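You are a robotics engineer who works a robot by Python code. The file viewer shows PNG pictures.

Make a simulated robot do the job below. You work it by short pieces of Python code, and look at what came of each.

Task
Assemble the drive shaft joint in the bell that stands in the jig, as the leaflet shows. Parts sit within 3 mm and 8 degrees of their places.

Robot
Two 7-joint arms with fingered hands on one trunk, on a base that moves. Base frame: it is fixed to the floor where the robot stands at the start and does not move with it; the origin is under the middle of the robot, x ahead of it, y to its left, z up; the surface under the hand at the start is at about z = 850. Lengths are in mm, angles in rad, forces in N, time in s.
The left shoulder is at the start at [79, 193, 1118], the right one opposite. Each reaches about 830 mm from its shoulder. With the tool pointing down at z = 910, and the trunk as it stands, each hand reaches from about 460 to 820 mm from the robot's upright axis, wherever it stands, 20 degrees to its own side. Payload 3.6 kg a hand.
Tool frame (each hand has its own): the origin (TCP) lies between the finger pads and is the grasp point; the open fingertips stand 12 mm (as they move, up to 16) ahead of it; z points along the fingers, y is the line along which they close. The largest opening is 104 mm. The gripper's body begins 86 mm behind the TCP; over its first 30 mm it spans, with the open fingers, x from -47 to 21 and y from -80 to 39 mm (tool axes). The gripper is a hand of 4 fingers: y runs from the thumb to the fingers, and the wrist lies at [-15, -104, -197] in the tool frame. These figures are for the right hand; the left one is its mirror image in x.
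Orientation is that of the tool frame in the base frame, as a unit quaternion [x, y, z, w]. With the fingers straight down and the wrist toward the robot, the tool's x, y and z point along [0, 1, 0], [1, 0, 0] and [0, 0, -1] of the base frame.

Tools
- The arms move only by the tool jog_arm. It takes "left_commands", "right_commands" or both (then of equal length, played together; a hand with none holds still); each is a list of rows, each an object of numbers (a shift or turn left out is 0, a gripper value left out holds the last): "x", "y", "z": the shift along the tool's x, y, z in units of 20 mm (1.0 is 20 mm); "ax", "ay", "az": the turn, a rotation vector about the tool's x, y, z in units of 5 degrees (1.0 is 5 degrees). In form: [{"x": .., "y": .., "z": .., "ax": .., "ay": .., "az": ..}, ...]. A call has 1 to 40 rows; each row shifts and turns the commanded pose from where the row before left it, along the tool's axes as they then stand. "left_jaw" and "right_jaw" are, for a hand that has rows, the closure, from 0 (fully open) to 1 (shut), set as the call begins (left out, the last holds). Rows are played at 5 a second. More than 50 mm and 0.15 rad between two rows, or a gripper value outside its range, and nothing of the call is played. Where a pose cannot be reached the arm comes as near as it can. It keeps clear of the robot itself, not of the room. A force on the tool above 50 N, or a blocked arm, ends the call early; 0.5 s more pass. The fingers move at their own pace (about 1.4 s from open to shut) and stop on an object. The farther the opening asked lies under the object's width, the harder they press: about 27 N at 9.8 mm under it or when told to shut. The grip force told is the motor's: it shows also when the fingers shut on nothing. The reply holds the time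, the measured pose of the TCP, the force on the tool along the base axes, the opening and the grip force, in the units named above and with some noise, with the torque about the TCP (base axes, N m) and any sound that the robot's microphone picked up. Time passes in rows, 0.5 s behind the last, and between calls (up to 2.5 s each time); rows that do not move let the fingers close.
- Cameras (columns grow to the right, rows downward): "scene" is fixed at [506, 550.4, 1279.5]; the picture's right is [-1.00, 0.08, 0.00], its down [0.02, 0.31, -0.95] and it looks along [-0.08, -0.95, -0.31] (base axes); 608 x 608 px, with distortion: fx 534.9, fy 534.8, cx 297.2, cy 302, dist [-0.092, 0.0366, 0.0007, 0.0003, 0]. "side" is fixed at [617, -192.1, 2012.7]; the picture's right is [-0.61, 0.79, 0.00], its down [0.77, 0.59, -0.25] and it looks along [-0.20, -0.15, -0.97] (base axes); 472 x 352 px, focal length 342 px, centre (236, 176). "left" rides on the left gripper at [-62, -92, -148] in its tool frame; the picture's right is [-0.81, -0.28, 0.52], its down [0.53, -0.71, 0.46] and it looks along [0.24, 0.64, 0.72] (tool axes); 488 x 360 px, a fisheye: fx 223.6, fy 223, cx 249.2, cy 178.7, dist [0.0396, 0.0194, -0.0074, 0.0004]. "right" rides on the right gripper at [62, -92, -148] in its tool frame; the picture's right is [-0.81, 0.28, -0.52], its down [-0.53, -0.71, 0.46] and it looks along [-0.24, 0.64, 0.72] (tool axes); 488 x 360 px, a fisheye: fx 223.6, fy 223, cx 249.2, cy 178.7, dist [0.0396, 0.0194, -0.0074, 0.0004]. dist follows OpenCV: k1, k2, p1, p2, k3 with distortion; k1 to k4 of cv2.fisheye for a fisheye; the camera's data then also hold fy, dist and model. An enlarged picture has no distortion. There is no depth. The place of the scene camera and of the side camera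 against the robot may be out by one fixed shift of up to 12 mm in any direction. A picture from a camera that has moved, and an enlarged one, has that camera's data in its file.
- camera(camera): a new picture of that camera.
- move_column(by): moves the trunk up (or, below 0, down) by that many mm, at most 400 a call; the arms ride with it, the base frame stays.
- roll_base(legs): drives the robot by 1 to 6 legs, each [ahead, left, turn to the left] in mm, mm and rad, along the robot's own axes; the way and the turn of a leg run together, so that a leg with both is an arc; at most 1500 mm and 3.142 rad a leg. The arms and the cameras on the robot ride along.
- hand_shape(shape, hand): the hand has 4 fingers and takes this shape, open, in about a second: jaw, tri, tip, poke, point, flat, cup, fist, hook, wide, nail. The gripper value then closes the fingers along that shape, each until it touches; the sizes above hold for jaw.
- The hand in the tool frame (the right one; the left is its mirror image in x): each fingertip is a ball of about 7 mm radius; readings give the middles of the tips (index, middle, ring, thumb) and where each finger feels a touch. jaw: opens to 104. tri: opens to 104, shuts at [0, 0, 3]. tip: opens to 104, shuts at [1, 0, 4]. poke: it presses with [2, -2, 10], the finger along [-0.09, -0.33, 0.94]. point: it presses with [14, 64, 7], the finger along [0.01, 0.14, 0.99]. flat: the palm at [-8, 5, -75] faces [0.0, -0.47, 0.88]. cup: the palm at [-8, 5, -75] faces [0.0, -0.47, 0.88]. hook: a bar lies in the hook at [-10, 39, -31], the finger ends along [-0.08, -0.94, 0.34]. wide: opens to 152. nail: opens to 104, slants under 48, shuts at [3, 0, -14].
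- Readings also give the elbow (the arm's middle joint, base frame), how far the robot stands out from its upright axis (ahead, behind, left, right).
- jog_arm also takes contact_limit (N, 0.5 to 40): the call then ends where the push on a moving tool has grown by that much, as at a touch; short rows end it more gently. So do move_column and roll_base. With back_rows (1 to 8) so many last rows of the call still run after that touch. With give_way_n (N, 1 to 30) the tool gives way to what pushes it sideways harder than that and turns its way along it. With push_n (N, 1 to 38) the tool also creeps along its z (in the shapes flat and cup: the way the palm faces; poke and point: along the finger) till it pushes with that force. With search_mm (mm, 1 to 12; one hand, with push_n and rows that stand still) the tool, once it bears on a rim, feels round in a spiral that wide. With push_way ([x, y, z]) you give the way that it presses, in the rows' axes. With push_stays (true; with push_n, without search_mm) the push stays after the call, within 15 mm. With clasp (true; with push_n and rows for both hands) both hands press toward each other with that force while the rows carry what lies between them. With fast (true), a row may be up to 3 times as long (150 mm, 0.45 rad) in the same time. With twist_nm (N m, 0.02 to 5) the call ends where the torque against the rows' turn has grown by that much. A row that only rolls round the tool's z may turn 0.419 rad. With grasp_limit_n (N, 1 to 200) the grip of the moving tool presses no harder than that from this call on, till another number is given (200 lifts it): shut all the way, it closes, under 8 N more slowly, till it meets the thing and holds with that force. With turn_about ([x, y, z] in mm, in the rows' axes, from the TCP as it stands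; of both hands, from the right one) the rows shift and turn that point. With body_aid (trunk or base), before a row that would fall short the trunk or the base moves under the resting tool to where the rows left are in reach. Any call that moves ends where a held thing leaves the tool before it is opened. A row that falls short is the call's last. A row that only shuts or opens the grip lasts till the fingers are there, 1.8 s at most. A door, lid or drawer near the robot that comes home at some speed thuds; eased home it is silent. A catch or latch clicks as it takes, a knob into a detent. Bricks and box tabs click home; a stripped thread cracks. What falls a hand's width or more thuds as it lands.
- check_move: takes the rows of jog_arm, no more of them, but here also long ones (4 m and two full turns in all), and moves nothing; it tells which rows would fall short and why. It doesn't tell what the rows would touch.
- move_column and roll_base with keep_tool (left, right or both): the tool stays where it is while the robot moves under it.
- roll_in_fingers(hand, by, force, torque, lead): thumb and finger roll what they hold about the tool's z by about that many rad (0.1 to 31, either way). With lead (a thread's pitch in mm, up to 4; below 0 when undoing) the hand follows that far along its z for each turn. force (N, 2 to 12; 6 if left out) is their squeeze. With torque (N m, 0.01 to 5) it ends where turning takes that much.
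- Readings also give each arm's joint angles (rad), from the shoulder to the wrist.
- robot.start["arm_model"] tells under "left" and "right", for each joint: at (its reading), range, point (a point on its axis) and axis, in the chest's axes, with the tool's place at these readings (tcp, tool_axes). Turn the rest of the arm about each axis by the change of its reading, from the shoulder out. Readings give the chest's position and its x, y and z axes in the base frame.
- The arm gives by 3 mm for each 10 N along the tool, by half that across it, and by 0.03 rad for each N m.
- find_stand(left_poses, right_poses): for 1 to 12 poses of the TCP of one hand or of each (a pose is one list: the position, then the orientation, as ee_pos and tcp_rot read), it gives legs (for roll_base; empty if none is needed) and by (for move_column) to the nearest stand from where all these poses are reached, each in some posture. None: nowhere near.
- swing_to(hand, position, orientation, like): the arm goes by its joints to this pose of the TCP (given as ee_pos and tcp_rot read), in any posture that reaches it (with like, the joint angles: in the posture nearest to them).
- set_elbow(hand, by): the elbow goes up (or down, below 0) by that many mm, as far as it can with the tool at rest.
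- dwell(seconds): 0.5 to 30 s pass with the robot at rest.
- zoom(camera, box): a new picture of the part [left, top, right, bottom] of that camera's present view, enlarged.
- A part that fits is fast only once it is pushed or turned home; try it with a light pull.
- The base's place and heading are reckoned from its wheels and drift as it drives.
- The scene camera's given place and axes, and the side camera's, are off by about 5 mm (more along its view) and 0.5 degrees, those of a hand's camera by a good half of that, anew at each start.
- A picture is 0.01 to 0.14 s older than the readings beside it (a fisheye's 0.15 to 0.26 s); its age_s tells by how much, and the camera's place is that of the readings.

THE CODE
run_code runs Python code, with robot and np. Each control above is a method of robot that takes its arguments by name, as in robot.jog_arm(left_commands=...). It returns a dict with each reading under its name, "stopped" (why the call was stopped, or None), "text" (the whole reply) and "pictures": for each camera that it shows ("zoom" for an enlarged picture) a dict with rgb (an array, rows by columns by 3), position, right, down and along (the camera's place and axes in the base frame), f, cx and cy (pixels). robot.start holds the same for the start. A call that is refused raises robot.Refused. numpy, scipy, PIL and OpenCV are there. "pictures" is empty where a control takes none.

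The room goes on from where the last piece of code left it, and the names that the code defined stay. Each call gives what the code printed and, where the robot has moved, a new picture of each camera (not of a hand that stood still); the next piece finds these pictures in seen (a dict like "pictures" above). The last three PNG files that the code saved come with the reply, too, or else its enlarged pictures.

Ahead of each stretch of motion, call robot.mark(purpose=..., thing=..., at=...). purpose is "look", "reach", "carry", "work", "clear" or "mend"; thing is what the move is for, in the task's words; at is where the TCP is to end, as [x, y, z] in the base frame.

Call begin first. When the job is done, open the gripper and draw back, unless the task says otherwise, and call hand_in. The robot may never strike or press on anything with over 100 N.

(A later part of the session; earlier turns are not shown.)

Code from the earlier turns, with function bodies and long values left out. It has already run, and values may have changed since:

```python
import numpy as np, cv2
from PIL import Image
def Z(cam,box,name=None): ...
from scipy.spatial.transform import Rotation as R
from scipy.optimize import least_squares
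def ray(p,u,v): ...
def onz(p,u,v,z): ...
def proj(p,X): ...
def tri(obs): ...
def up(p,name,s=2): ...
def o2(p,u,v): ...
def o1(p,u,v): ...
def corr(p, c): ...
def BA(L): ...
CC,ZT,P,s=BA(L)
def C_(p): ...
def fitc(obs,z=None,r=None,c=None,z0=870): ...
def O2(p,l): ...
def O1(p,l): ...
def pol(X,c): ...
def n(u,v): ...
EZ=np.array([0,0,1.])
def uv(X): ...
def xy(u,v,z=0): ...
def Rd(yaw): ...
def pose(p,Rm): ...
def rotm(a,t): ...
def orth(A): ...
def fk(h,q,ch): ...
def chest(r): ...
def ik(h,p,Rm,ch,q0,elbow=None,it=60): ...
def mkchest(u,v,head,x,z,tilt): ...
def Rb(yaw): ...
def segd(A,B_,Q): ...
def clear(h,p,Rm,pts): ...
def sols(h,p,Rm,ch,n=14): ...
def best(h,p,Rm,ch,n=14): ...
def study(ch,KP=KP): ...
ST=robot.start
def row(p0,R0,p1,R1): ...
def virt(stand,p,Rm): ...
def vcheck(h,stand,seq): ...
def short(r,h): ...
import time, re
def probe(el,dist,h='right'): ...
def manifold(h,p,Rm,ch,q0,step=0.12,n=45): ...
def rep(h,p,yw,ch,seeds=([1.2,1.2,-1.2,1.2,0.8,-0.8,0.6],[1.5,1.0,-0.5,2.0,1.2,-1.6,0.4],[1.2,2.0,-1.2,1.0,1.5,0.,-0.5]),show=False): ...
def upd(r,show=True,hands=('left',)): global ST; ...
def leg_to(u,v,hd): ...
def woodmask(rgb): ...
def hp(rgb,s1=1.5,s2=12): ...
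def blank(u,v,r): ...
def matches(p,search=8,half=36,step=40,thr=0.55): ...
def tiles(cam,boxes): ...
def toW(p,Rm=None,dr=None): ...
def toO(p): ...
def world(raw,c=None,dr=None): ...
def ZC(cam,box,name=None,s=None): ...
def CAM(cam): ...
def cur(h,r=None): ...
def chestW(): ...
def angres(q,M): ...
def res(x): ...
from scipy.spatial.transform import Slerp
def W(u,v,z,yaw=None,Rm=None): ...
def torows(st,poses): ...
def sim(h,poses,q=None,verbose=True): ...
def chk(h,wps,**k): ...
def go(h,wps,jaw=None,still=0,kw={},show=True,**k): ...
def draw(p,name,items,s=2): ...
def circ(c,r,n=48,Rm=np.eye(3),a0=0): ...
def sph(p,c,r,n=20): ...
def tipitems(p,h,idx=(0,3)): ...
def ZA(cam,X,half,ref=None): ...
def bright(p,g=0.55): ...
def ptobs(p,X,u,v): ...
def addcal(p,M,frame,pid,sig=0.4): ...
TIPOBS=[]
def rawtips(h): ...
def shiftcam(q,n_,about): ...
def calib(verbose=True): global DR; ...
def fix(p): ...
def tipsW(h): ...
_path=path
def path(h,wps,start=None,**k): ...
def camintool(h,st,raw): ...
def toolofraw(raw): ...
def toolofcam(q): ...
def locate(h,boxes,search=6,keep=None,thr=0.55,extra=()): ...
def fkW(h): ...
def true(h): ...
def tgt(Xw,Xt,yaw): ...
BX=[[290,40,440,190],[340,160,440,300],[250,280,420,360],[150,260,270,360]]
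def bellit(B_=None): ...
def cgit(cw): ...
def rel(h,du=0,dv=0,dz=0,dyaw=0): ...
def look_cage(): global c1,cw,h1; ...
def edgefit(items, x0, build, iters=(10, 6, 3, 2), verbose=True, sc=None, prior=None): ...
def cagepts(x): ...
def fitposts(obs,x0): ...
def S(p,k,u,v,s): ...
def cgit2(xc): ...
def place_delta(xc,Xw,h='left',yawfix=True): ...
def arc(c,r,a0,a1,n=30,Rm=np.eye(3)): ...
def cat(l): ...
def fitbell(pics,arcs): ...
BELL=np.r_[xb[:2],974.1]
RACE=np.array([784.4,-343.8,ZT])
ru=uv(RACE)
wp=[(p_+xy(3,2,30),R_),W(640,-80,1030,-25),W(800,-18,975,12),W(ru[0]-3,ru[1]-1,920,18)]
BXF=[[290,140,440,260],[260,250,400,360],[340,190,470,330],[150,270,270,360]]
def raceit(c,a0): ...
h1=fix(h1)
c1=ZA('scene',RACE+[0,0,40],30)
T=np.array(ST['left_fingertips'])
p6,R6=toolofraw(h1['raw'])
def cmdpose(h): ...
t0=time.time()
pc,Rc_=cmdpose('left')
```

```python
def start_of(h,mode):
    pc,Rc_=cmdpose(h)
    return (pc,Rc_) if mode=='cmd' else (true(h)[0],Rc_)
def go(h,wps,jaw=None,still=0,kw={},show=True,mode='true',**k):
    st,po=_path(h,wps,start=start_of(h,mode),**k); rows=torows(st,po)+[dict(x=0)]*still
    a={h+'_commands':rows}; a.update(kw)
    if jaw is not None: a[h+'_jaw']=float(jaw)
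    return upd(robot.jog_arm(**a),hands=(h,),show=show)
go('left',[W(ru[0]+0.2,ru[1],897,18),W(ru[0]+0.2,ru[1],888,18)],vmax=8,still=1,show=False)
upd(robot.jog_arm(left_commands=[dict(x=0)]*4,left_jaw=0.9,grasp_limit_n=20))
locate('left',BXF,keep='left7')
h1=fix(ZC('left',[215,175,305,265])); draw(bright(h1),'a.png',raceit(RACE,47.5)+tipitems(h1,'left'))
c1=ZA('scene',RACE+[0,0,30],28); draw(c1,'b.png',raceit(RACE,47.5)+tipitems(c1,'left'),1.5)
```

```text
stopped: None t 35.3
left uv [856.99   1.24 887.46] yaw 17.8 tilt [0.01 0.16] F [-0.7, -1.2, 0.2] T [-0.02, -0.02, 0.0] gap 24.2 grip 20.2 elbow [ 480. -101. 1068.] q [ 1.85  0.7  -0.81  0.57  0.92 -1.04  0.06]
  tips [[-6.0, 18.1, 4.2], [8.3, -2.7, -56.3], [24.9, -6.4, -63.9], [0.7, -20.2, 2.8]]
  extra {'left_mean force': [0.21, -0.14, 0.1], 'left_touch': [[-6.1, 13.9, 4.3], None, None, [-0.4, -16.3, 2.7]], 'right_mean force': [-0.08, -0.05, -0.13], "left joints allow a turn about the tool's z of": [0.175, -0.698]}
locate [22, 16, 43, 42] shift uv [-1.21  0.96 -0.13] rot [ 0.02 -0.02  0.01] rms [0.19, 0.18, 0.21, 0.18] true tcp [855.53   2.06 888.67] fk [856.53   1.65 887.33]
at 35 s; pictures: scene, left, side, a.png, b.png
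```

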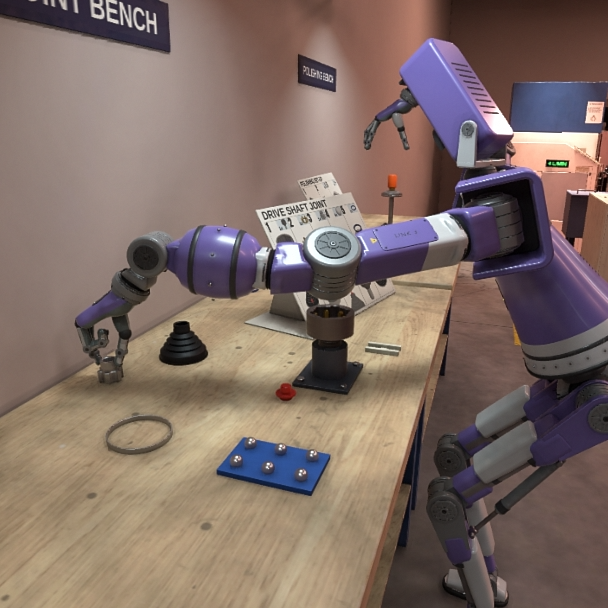

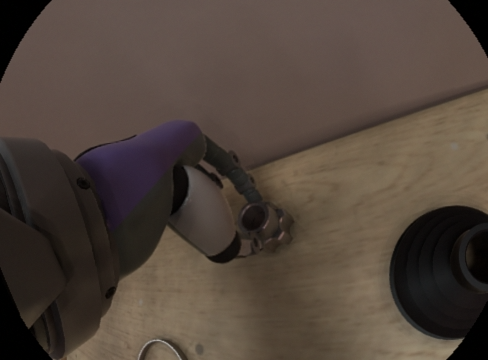

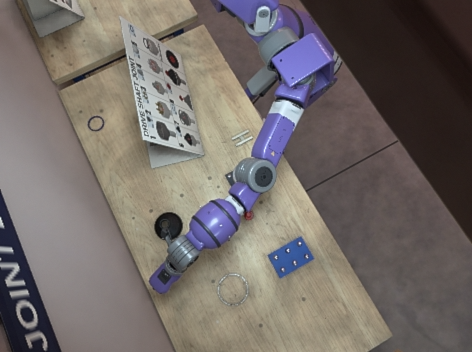

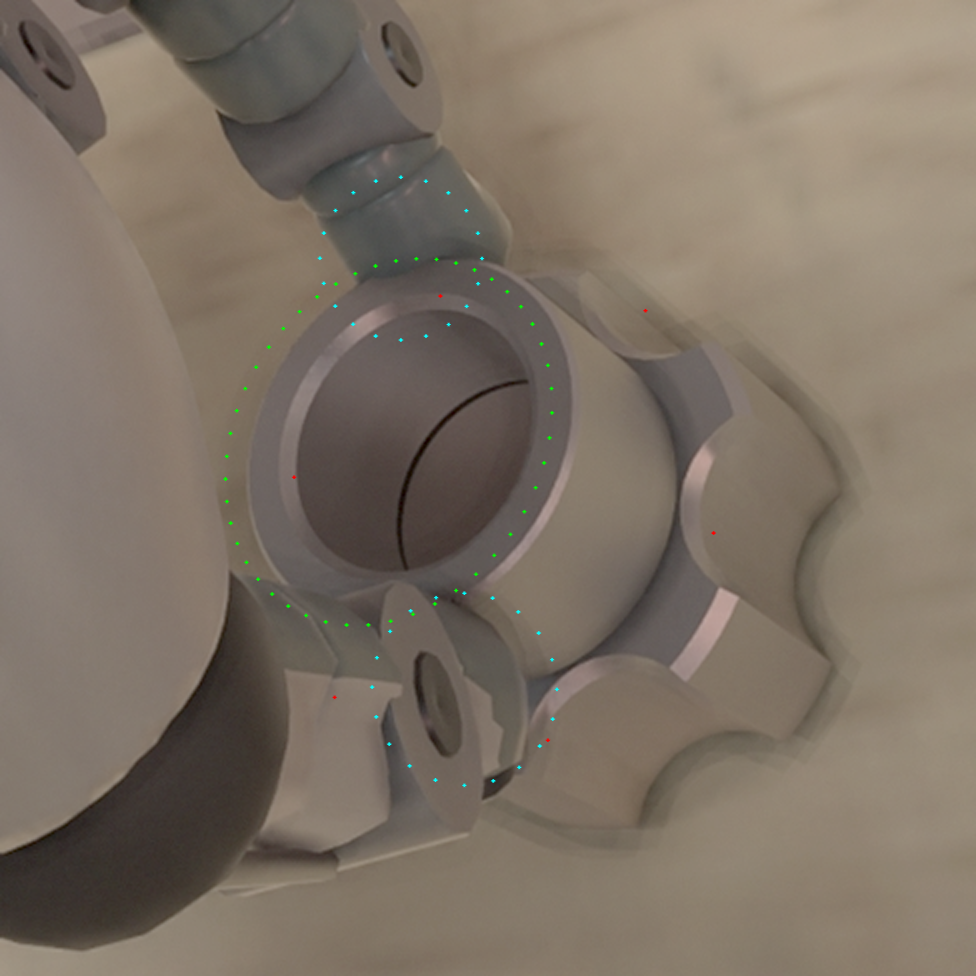

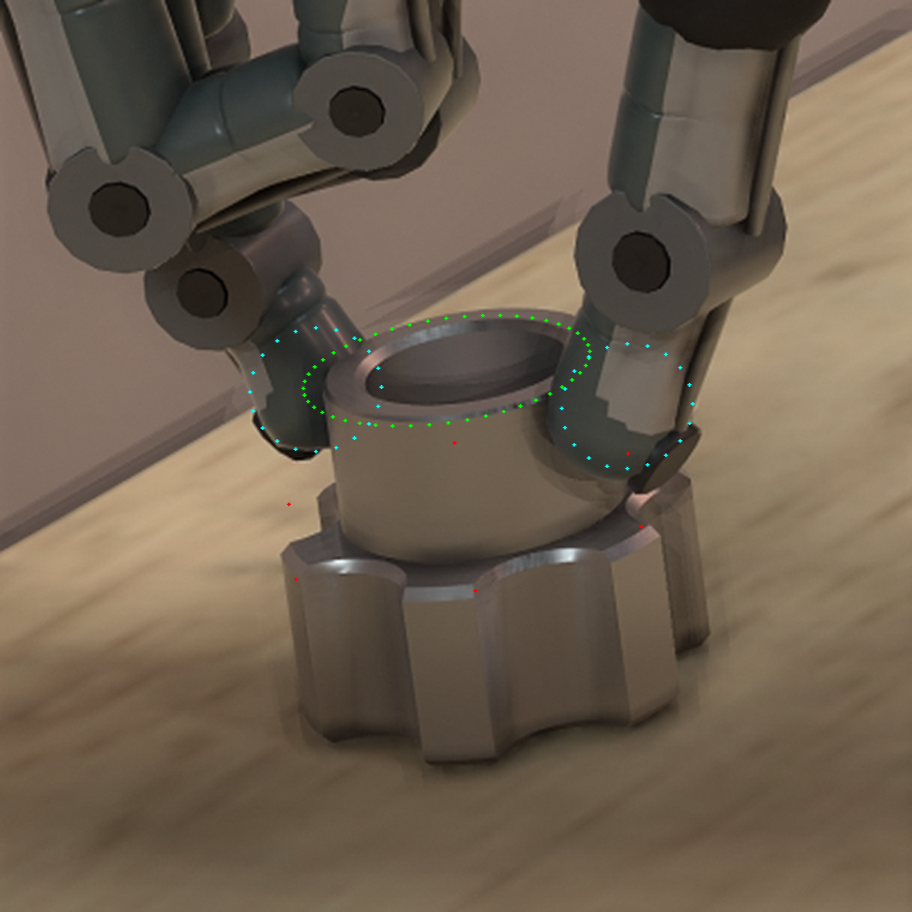

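```python
upd(robot.jog_arm(left_commands=[dict(x=0)]*4,left_jaw=0.9,grasp_limit_n=7.5))
locate('left',BXF)
h1=fix(ZC('left',[215,175,305,265])); draw(bright(h1),'a.png',raceit(RACE,47.5)+tipitems(h1,'left'))
c1=ZA('scene',RACE+[0,0,30],28); draw(c1,'b.png',raceit(RACE,47.5)+tipitems(c1,'left'),1.2)
```

```text
stopped: None t 36.2
left uv [856.59   1.4  887.46] yaw 17.8 tilt [0.01 0.16] F [-0.2, -0.2, -0.4] T [-0.03, -0.01, 0.01] gap 24.8 grip 8.4 elbow [ 480. -101. 1068.] q [ 1.85  0.7  -0.81  0.56  0.92 -1.04  0.06]
  tips [[-0.4, 19.4, 3.9], [7.6, -3.7, -58.5], [24.7, -3.3, -65.9], [-5.5, -20.8, 2.2]]
  extra {'left_mean force': [0.12, -0.13, 0.04], 'left_touch': [[-1.1, 14.2, 4.6], None, None, [-4.3, -16.4, 3.1]], 'right_mean force': [-0.05, -0.01, 0.18], "left joints allow a turn about the tool's z of": [0.175, -0.698]}
locate [22, 17, 44, 42] shift uv [-1.3   0.85 -0.32] rot [ 0.04 -0.01 -0.02] rms [0.11, 0.18, 0.22, 0.18] true tcp [855.14   2.13 888.48] fk [856.92   0.97 887.88]
at 36 s; pictures: scene, side, a.png, b.png
```

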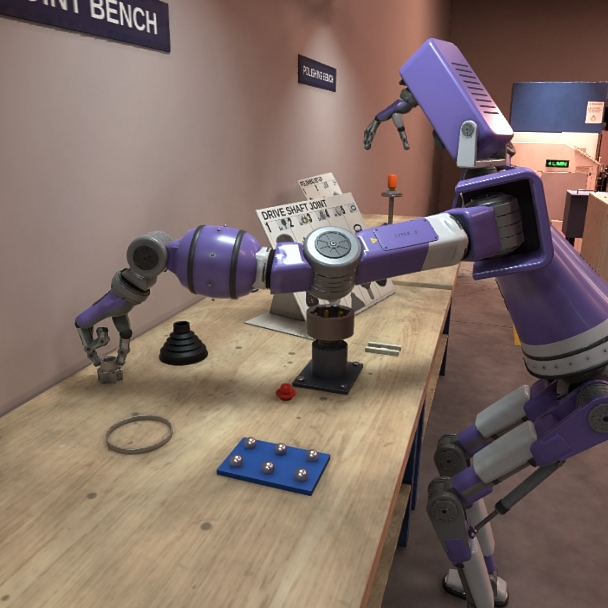

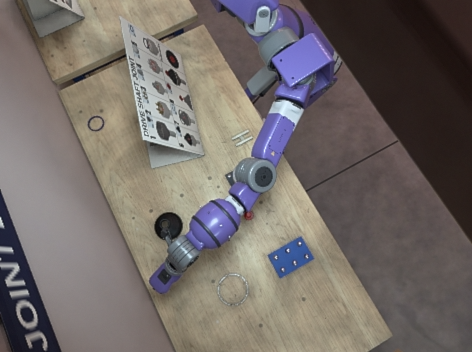

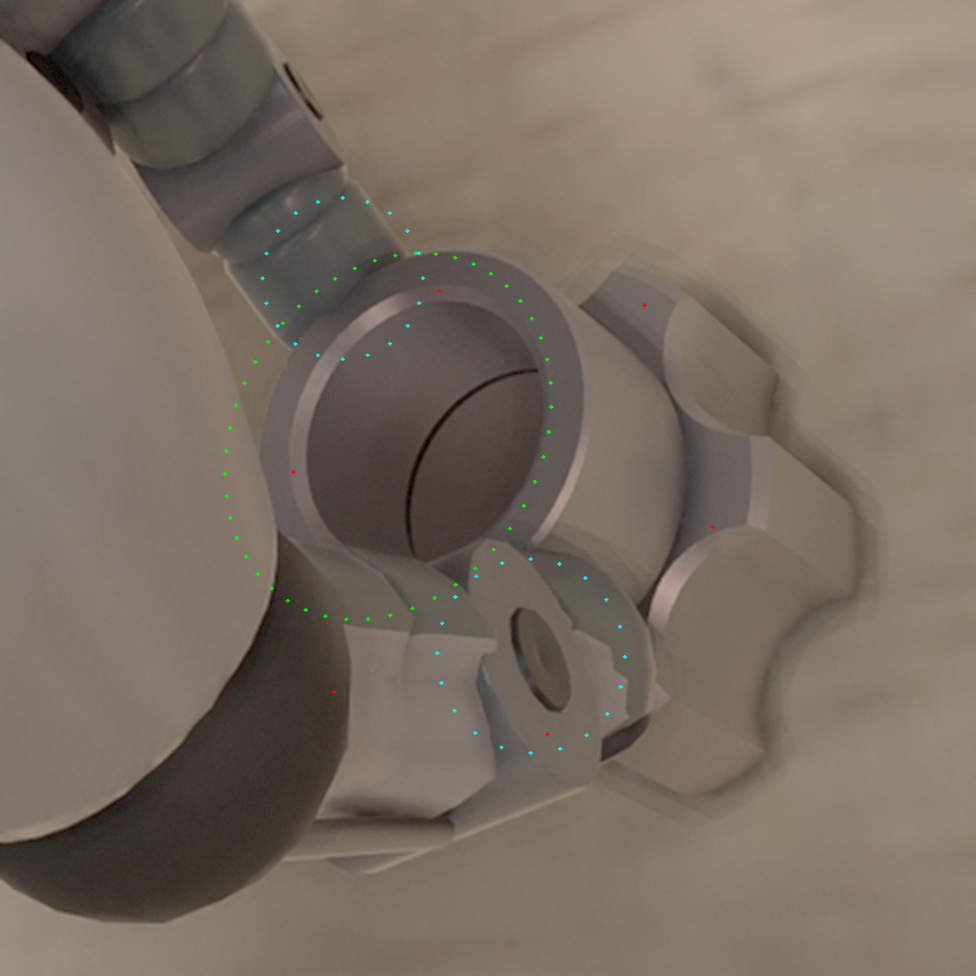

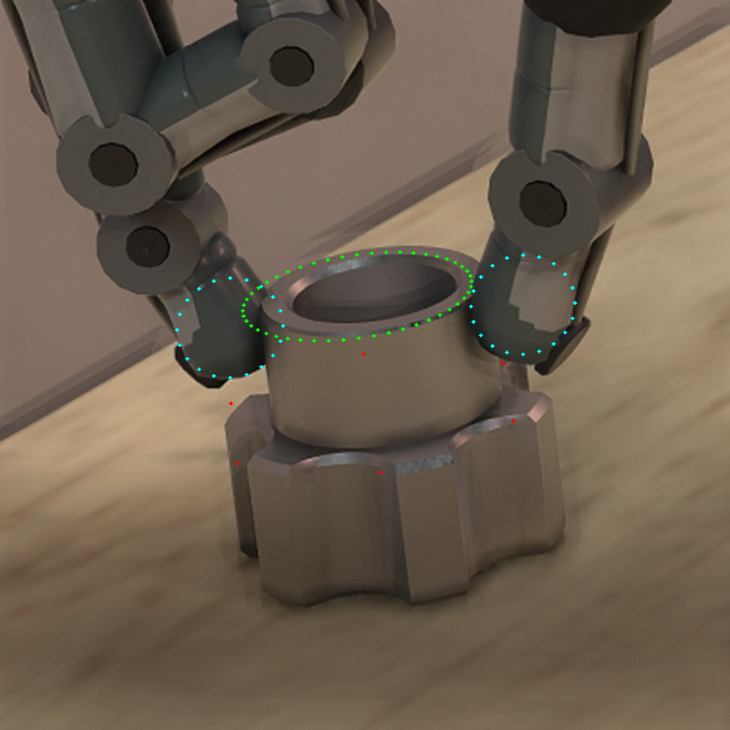

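```python
for i in range(2):
    upd(robot.dwell(seconds=0.5))
    h1=ZC('left',[215,175,305,265]); up(bright(h1),'ab'[i]+'.png',1)
```

```text
stopped: None t 36.7
left uv [856.95   1.33 887.36] yaw 17.8 tilt [0.01 0.16] F [0.1, 1.1, 0.1] T [0.01, -0.05, 0.01] gap 25.7 grip 7.7 elbow [ 480. -101. 1068.] q [ 1.85  0.7  -0.81  0.56  0.92 -1.04  0.06]
  tips [[-0.4, 19.4, 3.9], [7.6, -3.7, -58.5], [24.7, -3.3, -65.9], [-2.8, -22.7, 2.7]]
  extra {'left_mean force': [-0.31, 0.04, 0.29], 'left_touch': [[-0.5, 14.2, 4.1], None, None, [-2.6, -16.3, 2.8]], 'right_mean force': [0.29, -0.21, 0.28]}
stopped: None t 37.2
left uv [856.82   1.38 887.56] yaw 17.8 tilt [0.01 0.16] F [0.1, -0.9, -0.7] T [0.01, 0.06, 0.02] gap 25.5 grip 7.2 elbow [ 480. -101. 1068.] q [ 1.85  0.7  -0.81  0.56  0.92 -1.04  0.06]
  tips [[-0.4, 19.4, 3.9], [7.6, -3.7, -58.5], [24.7, -3.3, -65.9], [-2.8, -22.7, 2.7]]
  extra {'left_mean force': [-0.15, -0.36, 0.18], 'left_touch': [[-0.2, 14.5, 4.0], None, None, [-2.0, -15.9, 3.7]], 'right_mean force': [0.15, 0.1, -0.15]}
at 37 s; pictures: scene, side, a.png, b.png
```

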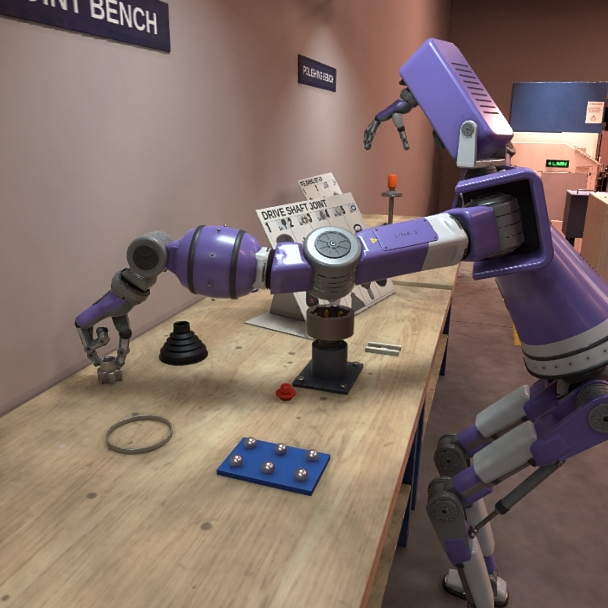

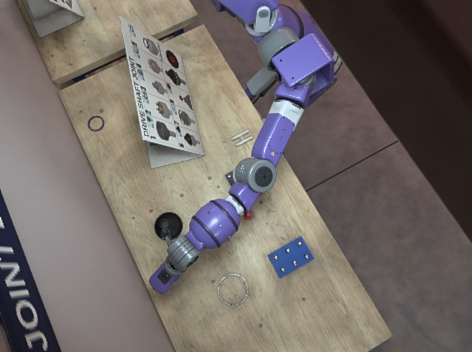

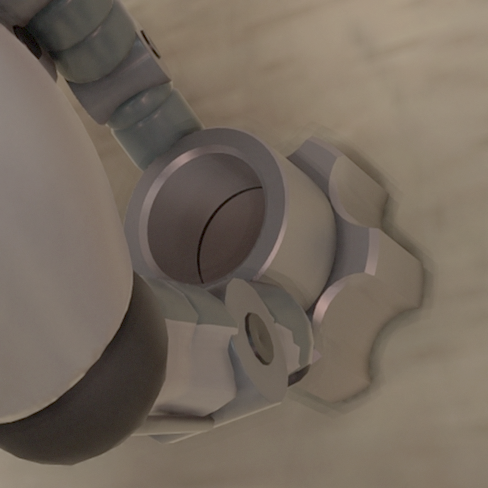

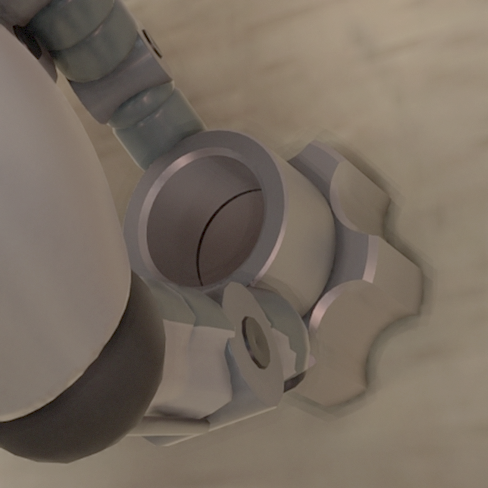

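```python
RACE_T=np.array([-0.8,-0.9,38.8])
robot.mark(purpose='carry',thing='inner race',at=[float(a) for a in toO(BELL+[0,0,10])])
tg=tgt(np.r_[BELL[:2],974.5],RACE_T,-54); tg2=(tg[0]+[0,0,22],tg[1])
wp=[W(ru[0]-2,ru[1],925,18),W(770,-25,1010,3),W(600,-100,1050,-32),tg2,tg]
st,po=_path('left',wp,start=true('left')); sim('left',po)
go('left',wp,mode='cmd',still=3,vmax=36,wmax=6)
locate('left',BX,keep='left8')
RW=np.r_[BELL[:2],974.5]
h1=fix(ZC('left',[215,175,325,285])); draw(bright(h1),'a.png',raceit(RW,36.3)+bellit())
c1=ZA('scene',BELL+[0,0,15],30); draw(bright(c1,.7),'b.png',raceit(RW,36.3)+bellit(),1.6)
```

```text
sim err 0.1 min leaflet clearance 159 lowest elbow 1076.0 end elbow [ 155.   -2. 1186.] [ 1.57  1.97 -0.84  2.17  2.28 -1.13 -0.75]
stopped: None t 41.4
left uv [ 490.31 -147.86 1013.06] yaw -53.9 tilt [0.09 0.24] F [-0.7, 0.5, -2.8] T [-0.01, 0.01, -0.01] gap 25.5 grip 7.4 elbow [ 152.    2. 1183.] q [ 1.6   1.96 -0.85  2.17  2.26 -1.14 -0.72]
  tips [[-0.4, 19.4, 3.9], [7.6, -3.7, -58.5], [24.7, -3.3, -65.9], [0.0, -21.6, 3.8]]
  extra {'left_mean force': [0.17, 0.21, -2.29], 'left_touch': [[0.4, 13.5, 3.1], None, None, [0.4, -16.3, 2.7]], 'right_mean force': [-0.05, -0.33, -0.22], "left joints allow a turn about the tool's z of": [1.222, -0.873]}
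locate [109, 28, 90, 195] shift uv [-0.09 -0.61 -1.48] rot [ 0.   -0.02  0.02] rms [0.27, 0.17, 0.2, 0.19] true tcp [ 488.65 -148.65 1013.48] fk [ 490.68 -149.16 1012.97]
at 41 s; pictures: scene, left, side, a.png, b.png
```

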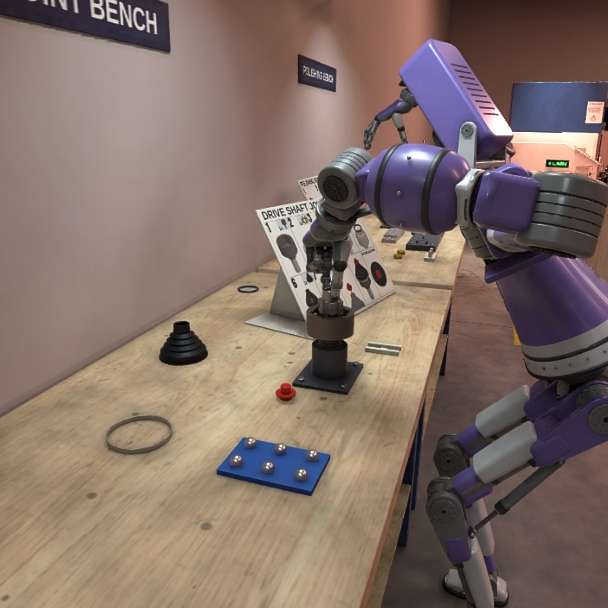

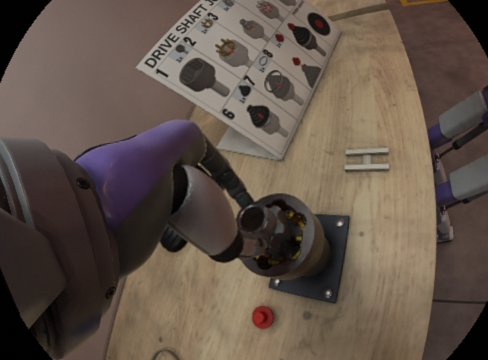

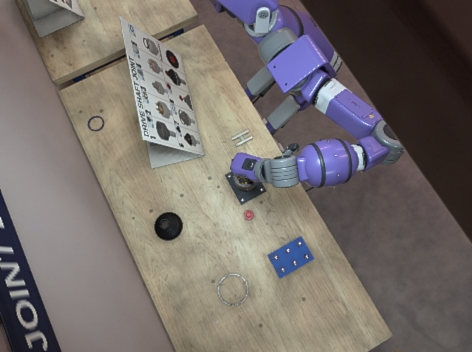

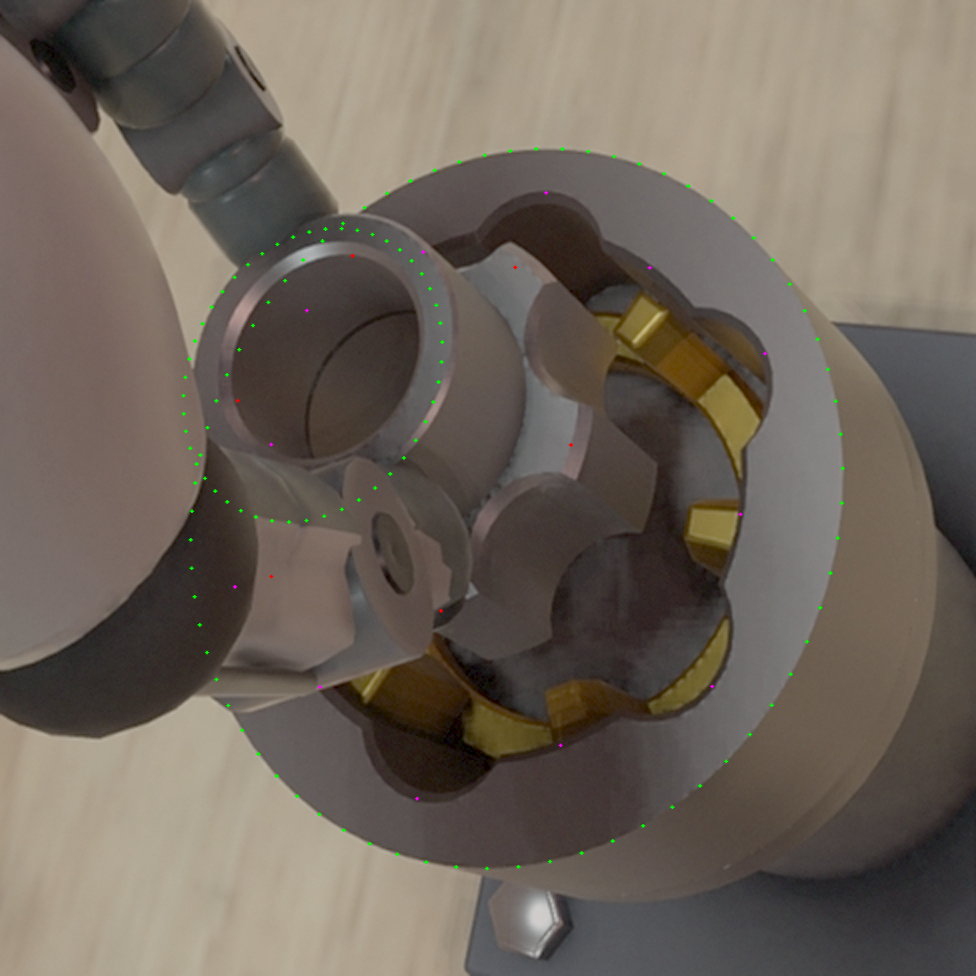

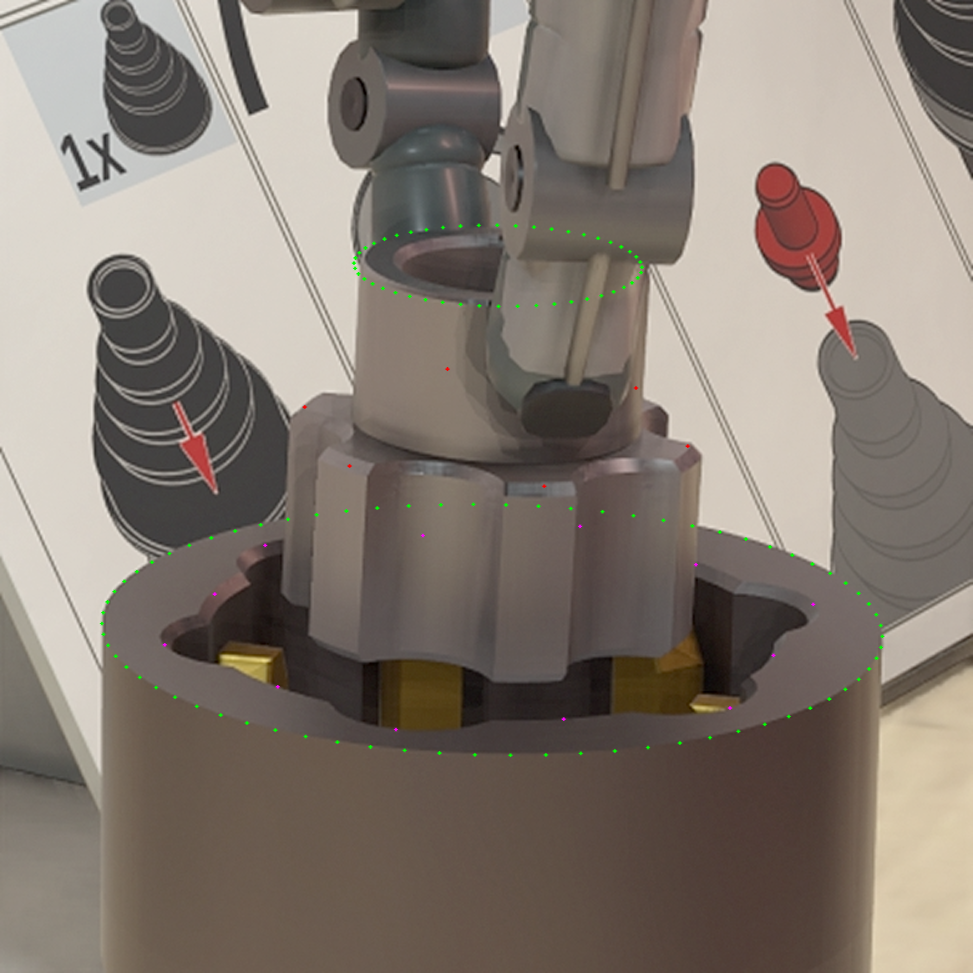

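```python
def Rof(x): return R.from_rotvec([x[3],x[4],0]).as_matrix()@rotm(EZ,x[5])
def lobe(k,z,r): a=np.radians(36.3+60*k); return np.array([r*np.cos(a),r*np.sin(a),z])
def fitrace(pts,circs,x0):
    def res(x):
        Rm=Rof(x); r=[]
        for (p,k,u,v),z in pts:
            o,d=ray(p,u,v); r+=list(np.cross(d,x[:3]+Rm@lobe(k,z,x[6])-o))
        for (p,k,u,v) in circs:
            o,d=ray(p,u,v); c=x[:3]+Rm[:,2]*39.6; X=o+d*((c-o)@Rm[:,2])/(d@Rm[:,2]); r.append((np.linalg.norm(X-c)-15.4)*(0.7))
        return r
    s=least_squares(res,x0,x_scale=[1,1,1,.03,.03,.03,1]); return s.x,np.abs(s.fun).max()
pts=[(S(c1,1,529.5,681,1.6),1),(S(c1,1,539.5,495.5,1.6),21),(S(c1,0,334,647,1.6),1),(S(c1,0,341,468,1.6),21),(S(h1,2,650,497,2),1),(S(h1,2,588,440,2),21),(S(h1,3,535,263,2),21)]
circs=[S(h1,0,*a,2) for a in [(196,370),(355,213),(456,330),(240,265),(430,250),(440,405)]]+[S(c1,0,361,262,1.6),S(c1,0,646,264,1.6)]
xr,e=fitrace(pts,circs,np.r_[RW,0,0,0,22.2]); print(uv(xr[:3]),np.degrees(xr[3:6]),xr[6],e)
xb=fitbell([h1,c1],{'left':[(120,270,60),(30,110,30)],'scene':[(-20,10,10),(20,190,50)]})
# cage posts in the bell
for k,(u,v) in {2:(713,525),3:(642,320)}.items(): print(pol(onz(h1,u/2-.25,v/2-.25,967),xb))
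def raceit2(x): Rm=Rof(x); return [(circ(x[:3]+Rm[:,2]*39.6,15.4,Rm=Rm),(0,255,0)),(np.array([x[:3]+Rm@lobe(k,z,x[6]) for k in range(6) for z in(1,21)]),(255,0,0))]
draw(bright(h1),'a.png',raceit2(xr))
```

```text
[ 488.15 -148.02  973.83] [ 0.58 -2.11 -2.26] 21.89658436035523 0.3701053715057583
edgefit median px 0.24
bell [ 487.26 -146.74  974.23] 41.96013516447083
(25.6, 155.8)
(26.0, -142.6)
at 41 s; pictures: a.png
```

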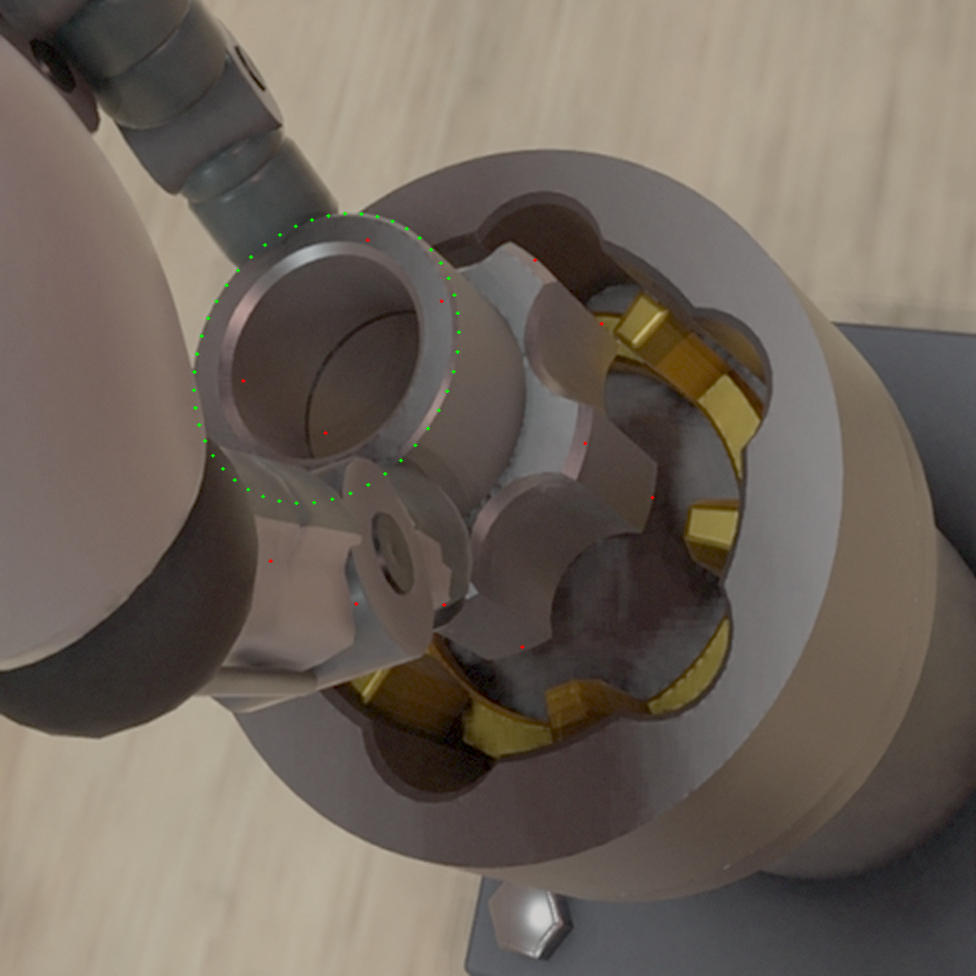

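```python
def placed(x,Xw,h='left'):
    pT,RT=true(h); D=Rof(x).T; pc,Rc_=cmdpose(h)
    return (np.array(Xw)+D@(pT-x[:3]),D@Rc_),(pT,Rc_)
(pg,Rg),st=placed(xr,np.r_[BELL[:2],973.0])
poses=[((pg+st[0])/2,Slerp([0,1],R.from_matrix([st[1],Rg]))(0.5).as_matrix()),(pg,Rg)]+[(pg-[0,0,z],Rg) for z in (1.5,3.5,6,9,13,17,21,24.5,27)]
upd(robot.jog_arm(left_commands=torows(st,poses)+[dict(x=0)],contact_limit=4))
locate('left',BX)
xr2=np.r_[BELL[:2],946,0,0,0,21.9]
h1=fix(ZC('left',[215,175,325,285])); draw(bright(h1),'a.png',raceit2(xr2))
c1=ZA('scene',BELL+[0,0,5],30); draw(bright(c1,.7),'b.png',raceit2(xr2),1.2)
```

```text
stopped: None t 44.1
left uv [ 489.57 -144.59  985.96] yaw -52.0 tilt [-2.01 -0.58] F [-0.9, -0.1, -2.0] T [0.04, 0.01, 0.01] gap 26.1 grip 7.5 elbow [ 150.    3. 1182.] q [ 1.58  1.97 -0.94  2.17  2.26 -1.07 -0.75]
  tips [[-0.4, 19.4, 3.9], [7.6, -3.7, -58.5], [24.7, -3.3, -65.9], [0.0, -21.6, 3.8]]
  extra {'left_touch': [[0.1, 15.2, 3.6], None, None, [-0.5, -16.1, 2.9]], "left joints allow a turn about the tool's z of": [1.396, -0.873]}
locate [95, 27, 73, 143] shift uv [-0.93 -1.72  0.99] rot [-0.01 -0.08  0.05] rms [0.14, 0.12, 0.24, 0.16] true tcp [ 487.86 -144.88  986.81] fk [ 489.86 -145.46  985.11]
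at 44 s; pictures: scene, left, side, a.png, b.png
```

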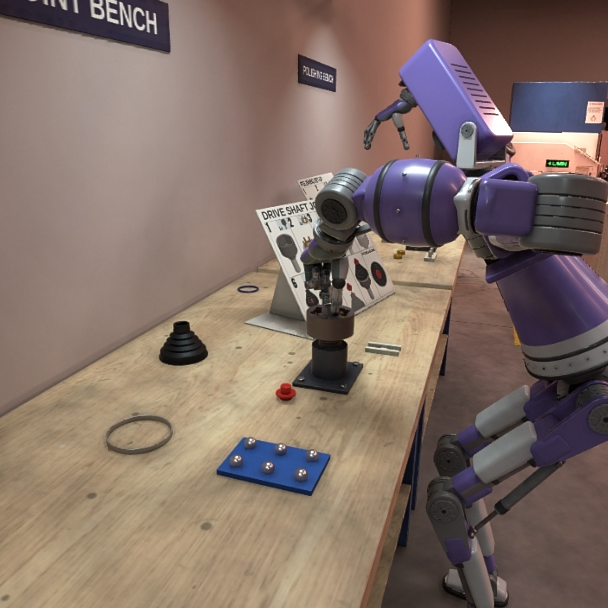

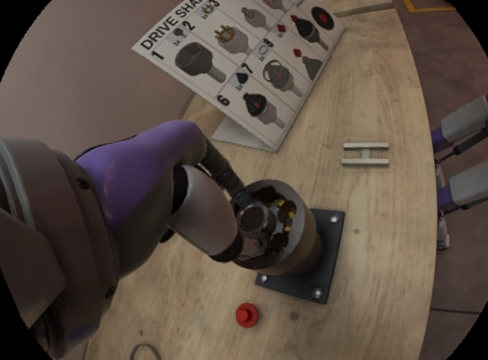

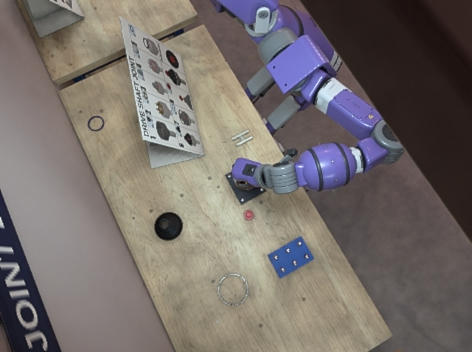

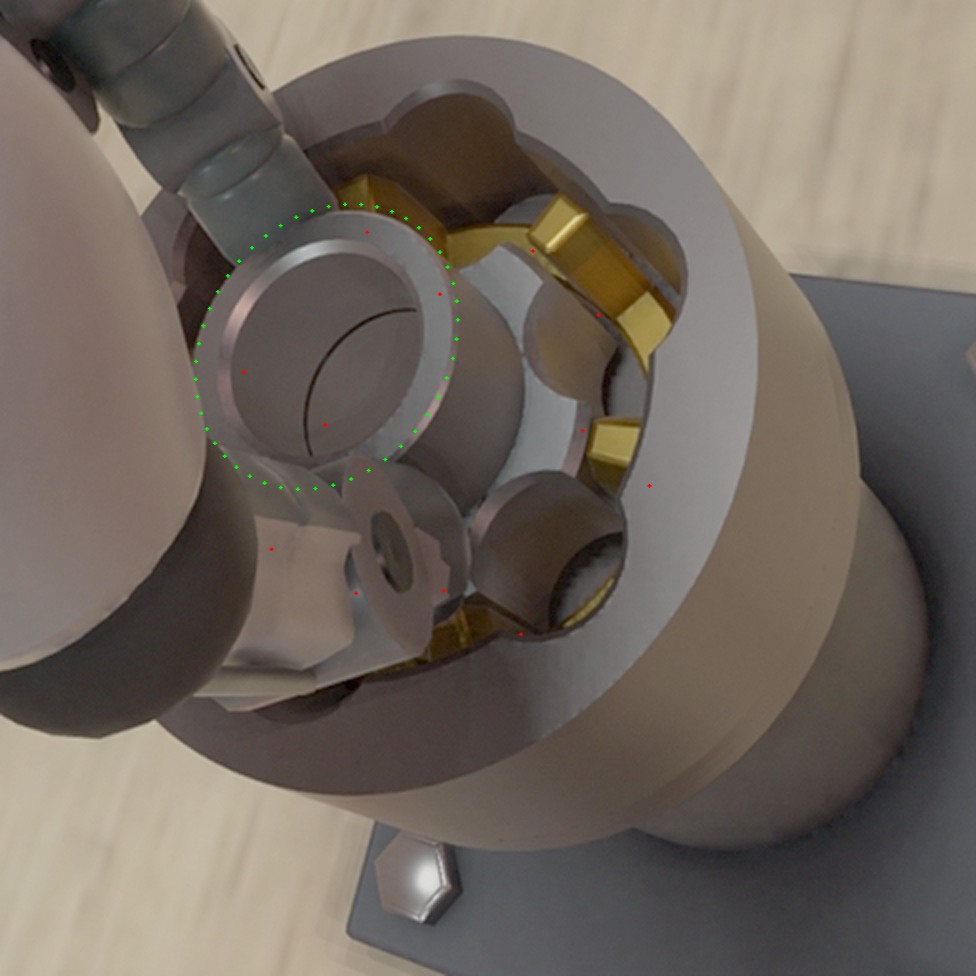

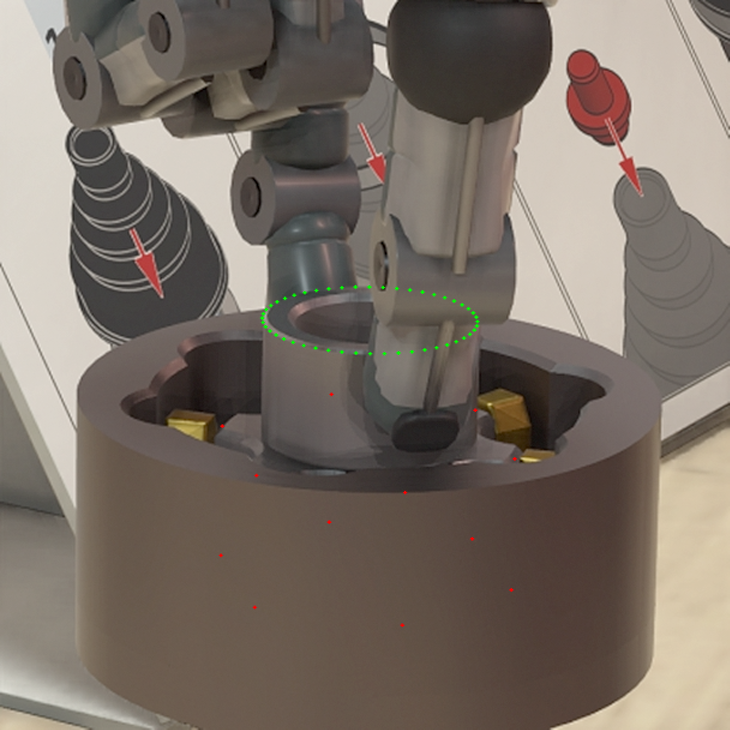

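```python
go('left',[rel('left',0,-0.7,-1.8)],ease=False,kw=dict(contact_limit=3.5),show=False); print(ST['stopped'])
robot.mark(purpose='clear',thing='inner race',at=[float(a) for a in toO(BELL+[0,0,45])])
upd(robot.jog_arm(left_commands=[dict(x=0)]*2,left_jaw=0.66))
locate('left',BX)
xr2=np.r_[BELL[:2],942.5,0,0,0,21.9]
h1=fix(ZC('left',[215,175,325,285])); draw(bright(h1),'a.png',raceit2(xr2),1.5)
c1=ZA('scene',BELL+[0,0,5],30); draw(bright(c1,.7),'b.png',raceit2(xr2),1.2)
```

```text
None
stopped: None t 46.2
left uv [ 488.68 -144.53  983.76] yaw -51.9 tilt [-2.12 -0.6 ] F [1.4, 0.5, -0.1] T [0.0, 0.01, 0.0] gap 32.6 grip 0.1 elbow [ 150.    3. 1182.] q [ 1.58  1.97 -0.95  2.18  2.26 -1.06 -0.75]
  tips [[-0.2, 23.6, 3.8], [7.5, -4.0, -48.0], [25.0, -6.3, -56.8], [0.2, -26.2, 2.7]]
  extra {'left_mean force': [0.04, 0.11, -0.48], 'right_mean force': [0.16, -0.11, -0.09], "left joints allow a turn about the tool's z of": [1.396, -0.873]}
locate [96, 26, 71, 140] shift uv [-1.04 -1.36  0.08] rot [ 0.06 -0.06  0.09] rms [0.22, 0.1, 0.21, 0.18] true tcp [ 487.79 -146.03  983.97] fk [ 489.45 -146.68  983.04]
at 46 s; pictures: scene, left, side, a.png, b.png
```

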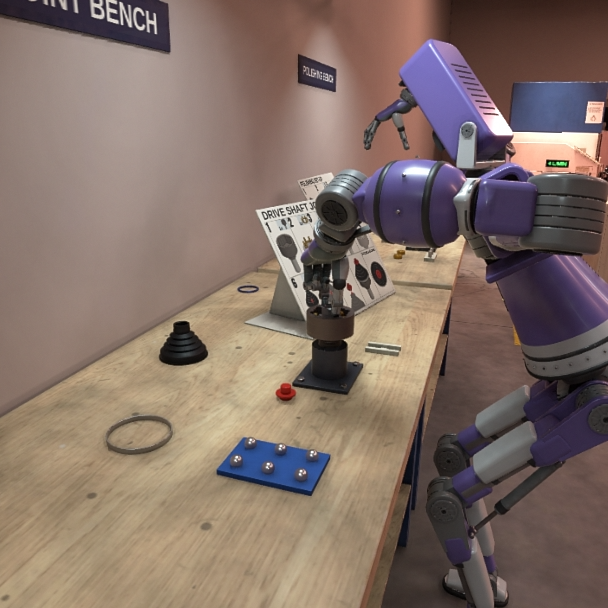

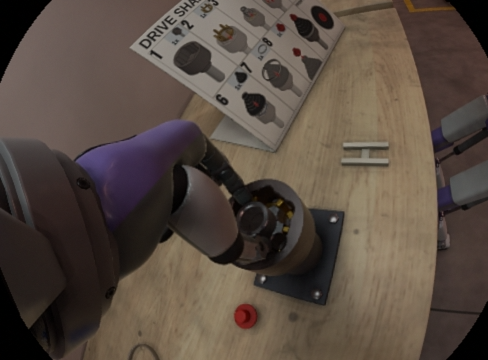

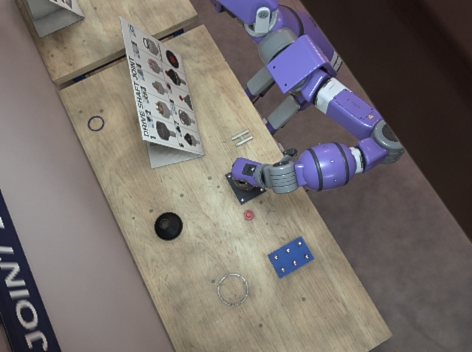

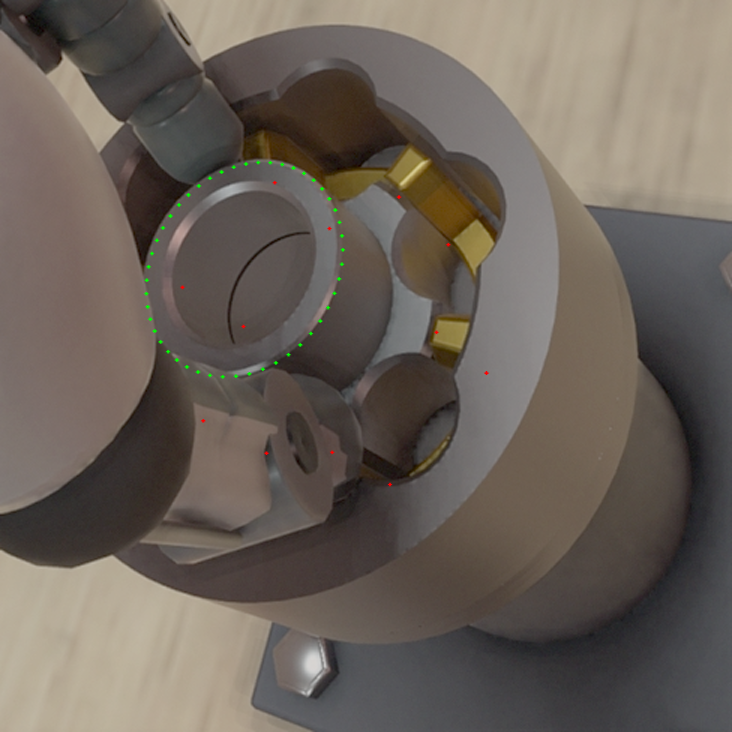

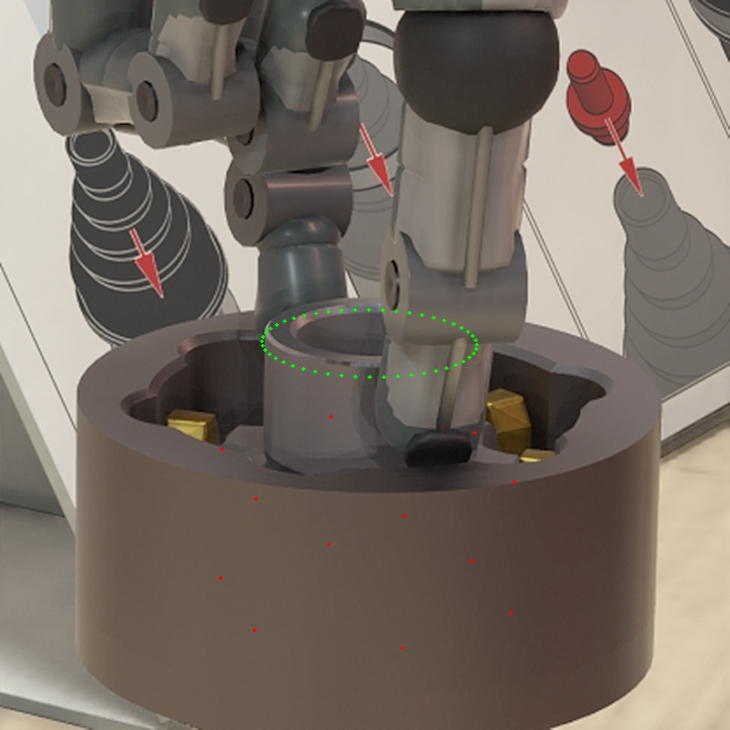

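```python
BALLS={k:P[k].copy() for k in ['bA1','bA2','bA3','bB1','bB2','bB3']}
print({k:uv(v) for k,v in BALLS.items()})
bu=uv(BELL)
def trk(a,r=26.4): return bu[0]+r*np.cos(np.radians(a)),bu[1]+r*np.sin(np.radians(a))
ST0=start_of('left','cmd')
def tryseq(wps):
    rows=[];p0,R0=ST0
    for p,Rm in wps: rows.append(row(p0,R0,p,Rm)); p0,R0=p,Rm
    return short(robot.check_move(left_commands=rows),'left')[:130]
for b,py,a,yw in [('bA3',-50,210,-60),('bA2',-45,30,-60),('bA1',-35,150,-105),('bB3',-45,330,-105),('bB3',-45,330,-120),('bB2',-20,270,-20),('bB1',-15,90,-20),('bB2',-20,270,-12),('bB1',-15,90,-12),('bB1',-15,90,-5)]:
    x=uv(BALLS[b]); t=trk(a)
    print(b,a,yw,tryseq([W(bu[0],bu[1],1020,-52),W(x[0],x[1],900,py),W(x[0],x[1],869,py),W(x[0],x[1]-60,980,py),W(*t,1015,yw),W(*t,987,yw)]))
Image.new('RGB',(8,8)).save('a.png')
```

```text
{'bA1': array([523.23, 121.02, 863.03]), 'bA2': array([478.09, 121.19, 863.08]), 'bA3': array([433.06, 121.35, 863.24]), 'bB1': array([523.42, 166.3 , 863.29]), 'bB2': array([478.17, 166.62, 863.21]), 'bB3': array([433.22, 166.63, 863.45])}
bA3 210 -60 ok
bA2 30 -60 ok
bA1 150 -105 ok
bB3 330 -105 ok
bB3 330 -120 ok
bB2 270 -20 ok
bB1 90 -20 ok
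bB2 270 -12 row 6 (row 6: joint 4 at its end (1 is at the shoulder); short by 20.0 mm and 0.0 rad; the last pose is in reach with the trunk mo
bB1 90 -12 ok
bB1 90 -5 ok
at 46 s; pictures: scene, side, a.png
```

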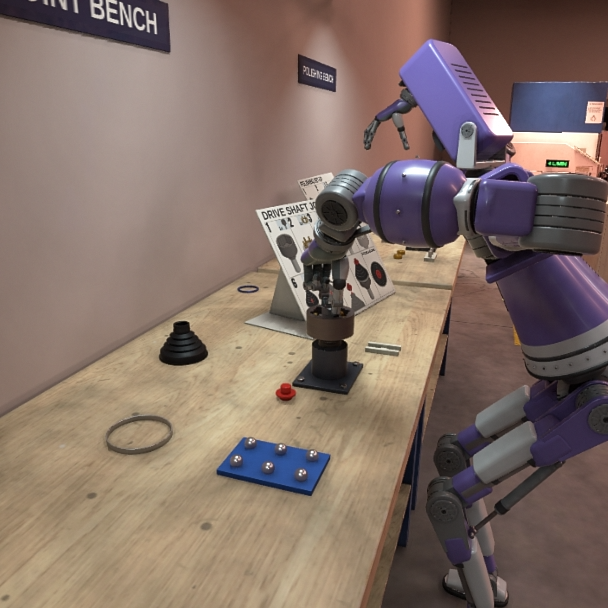

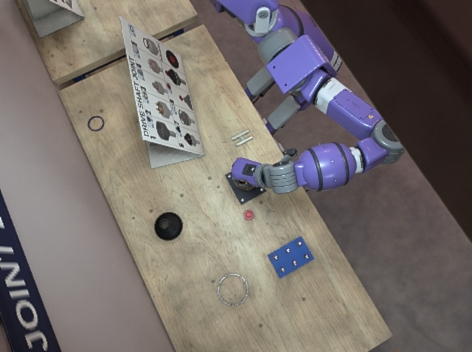

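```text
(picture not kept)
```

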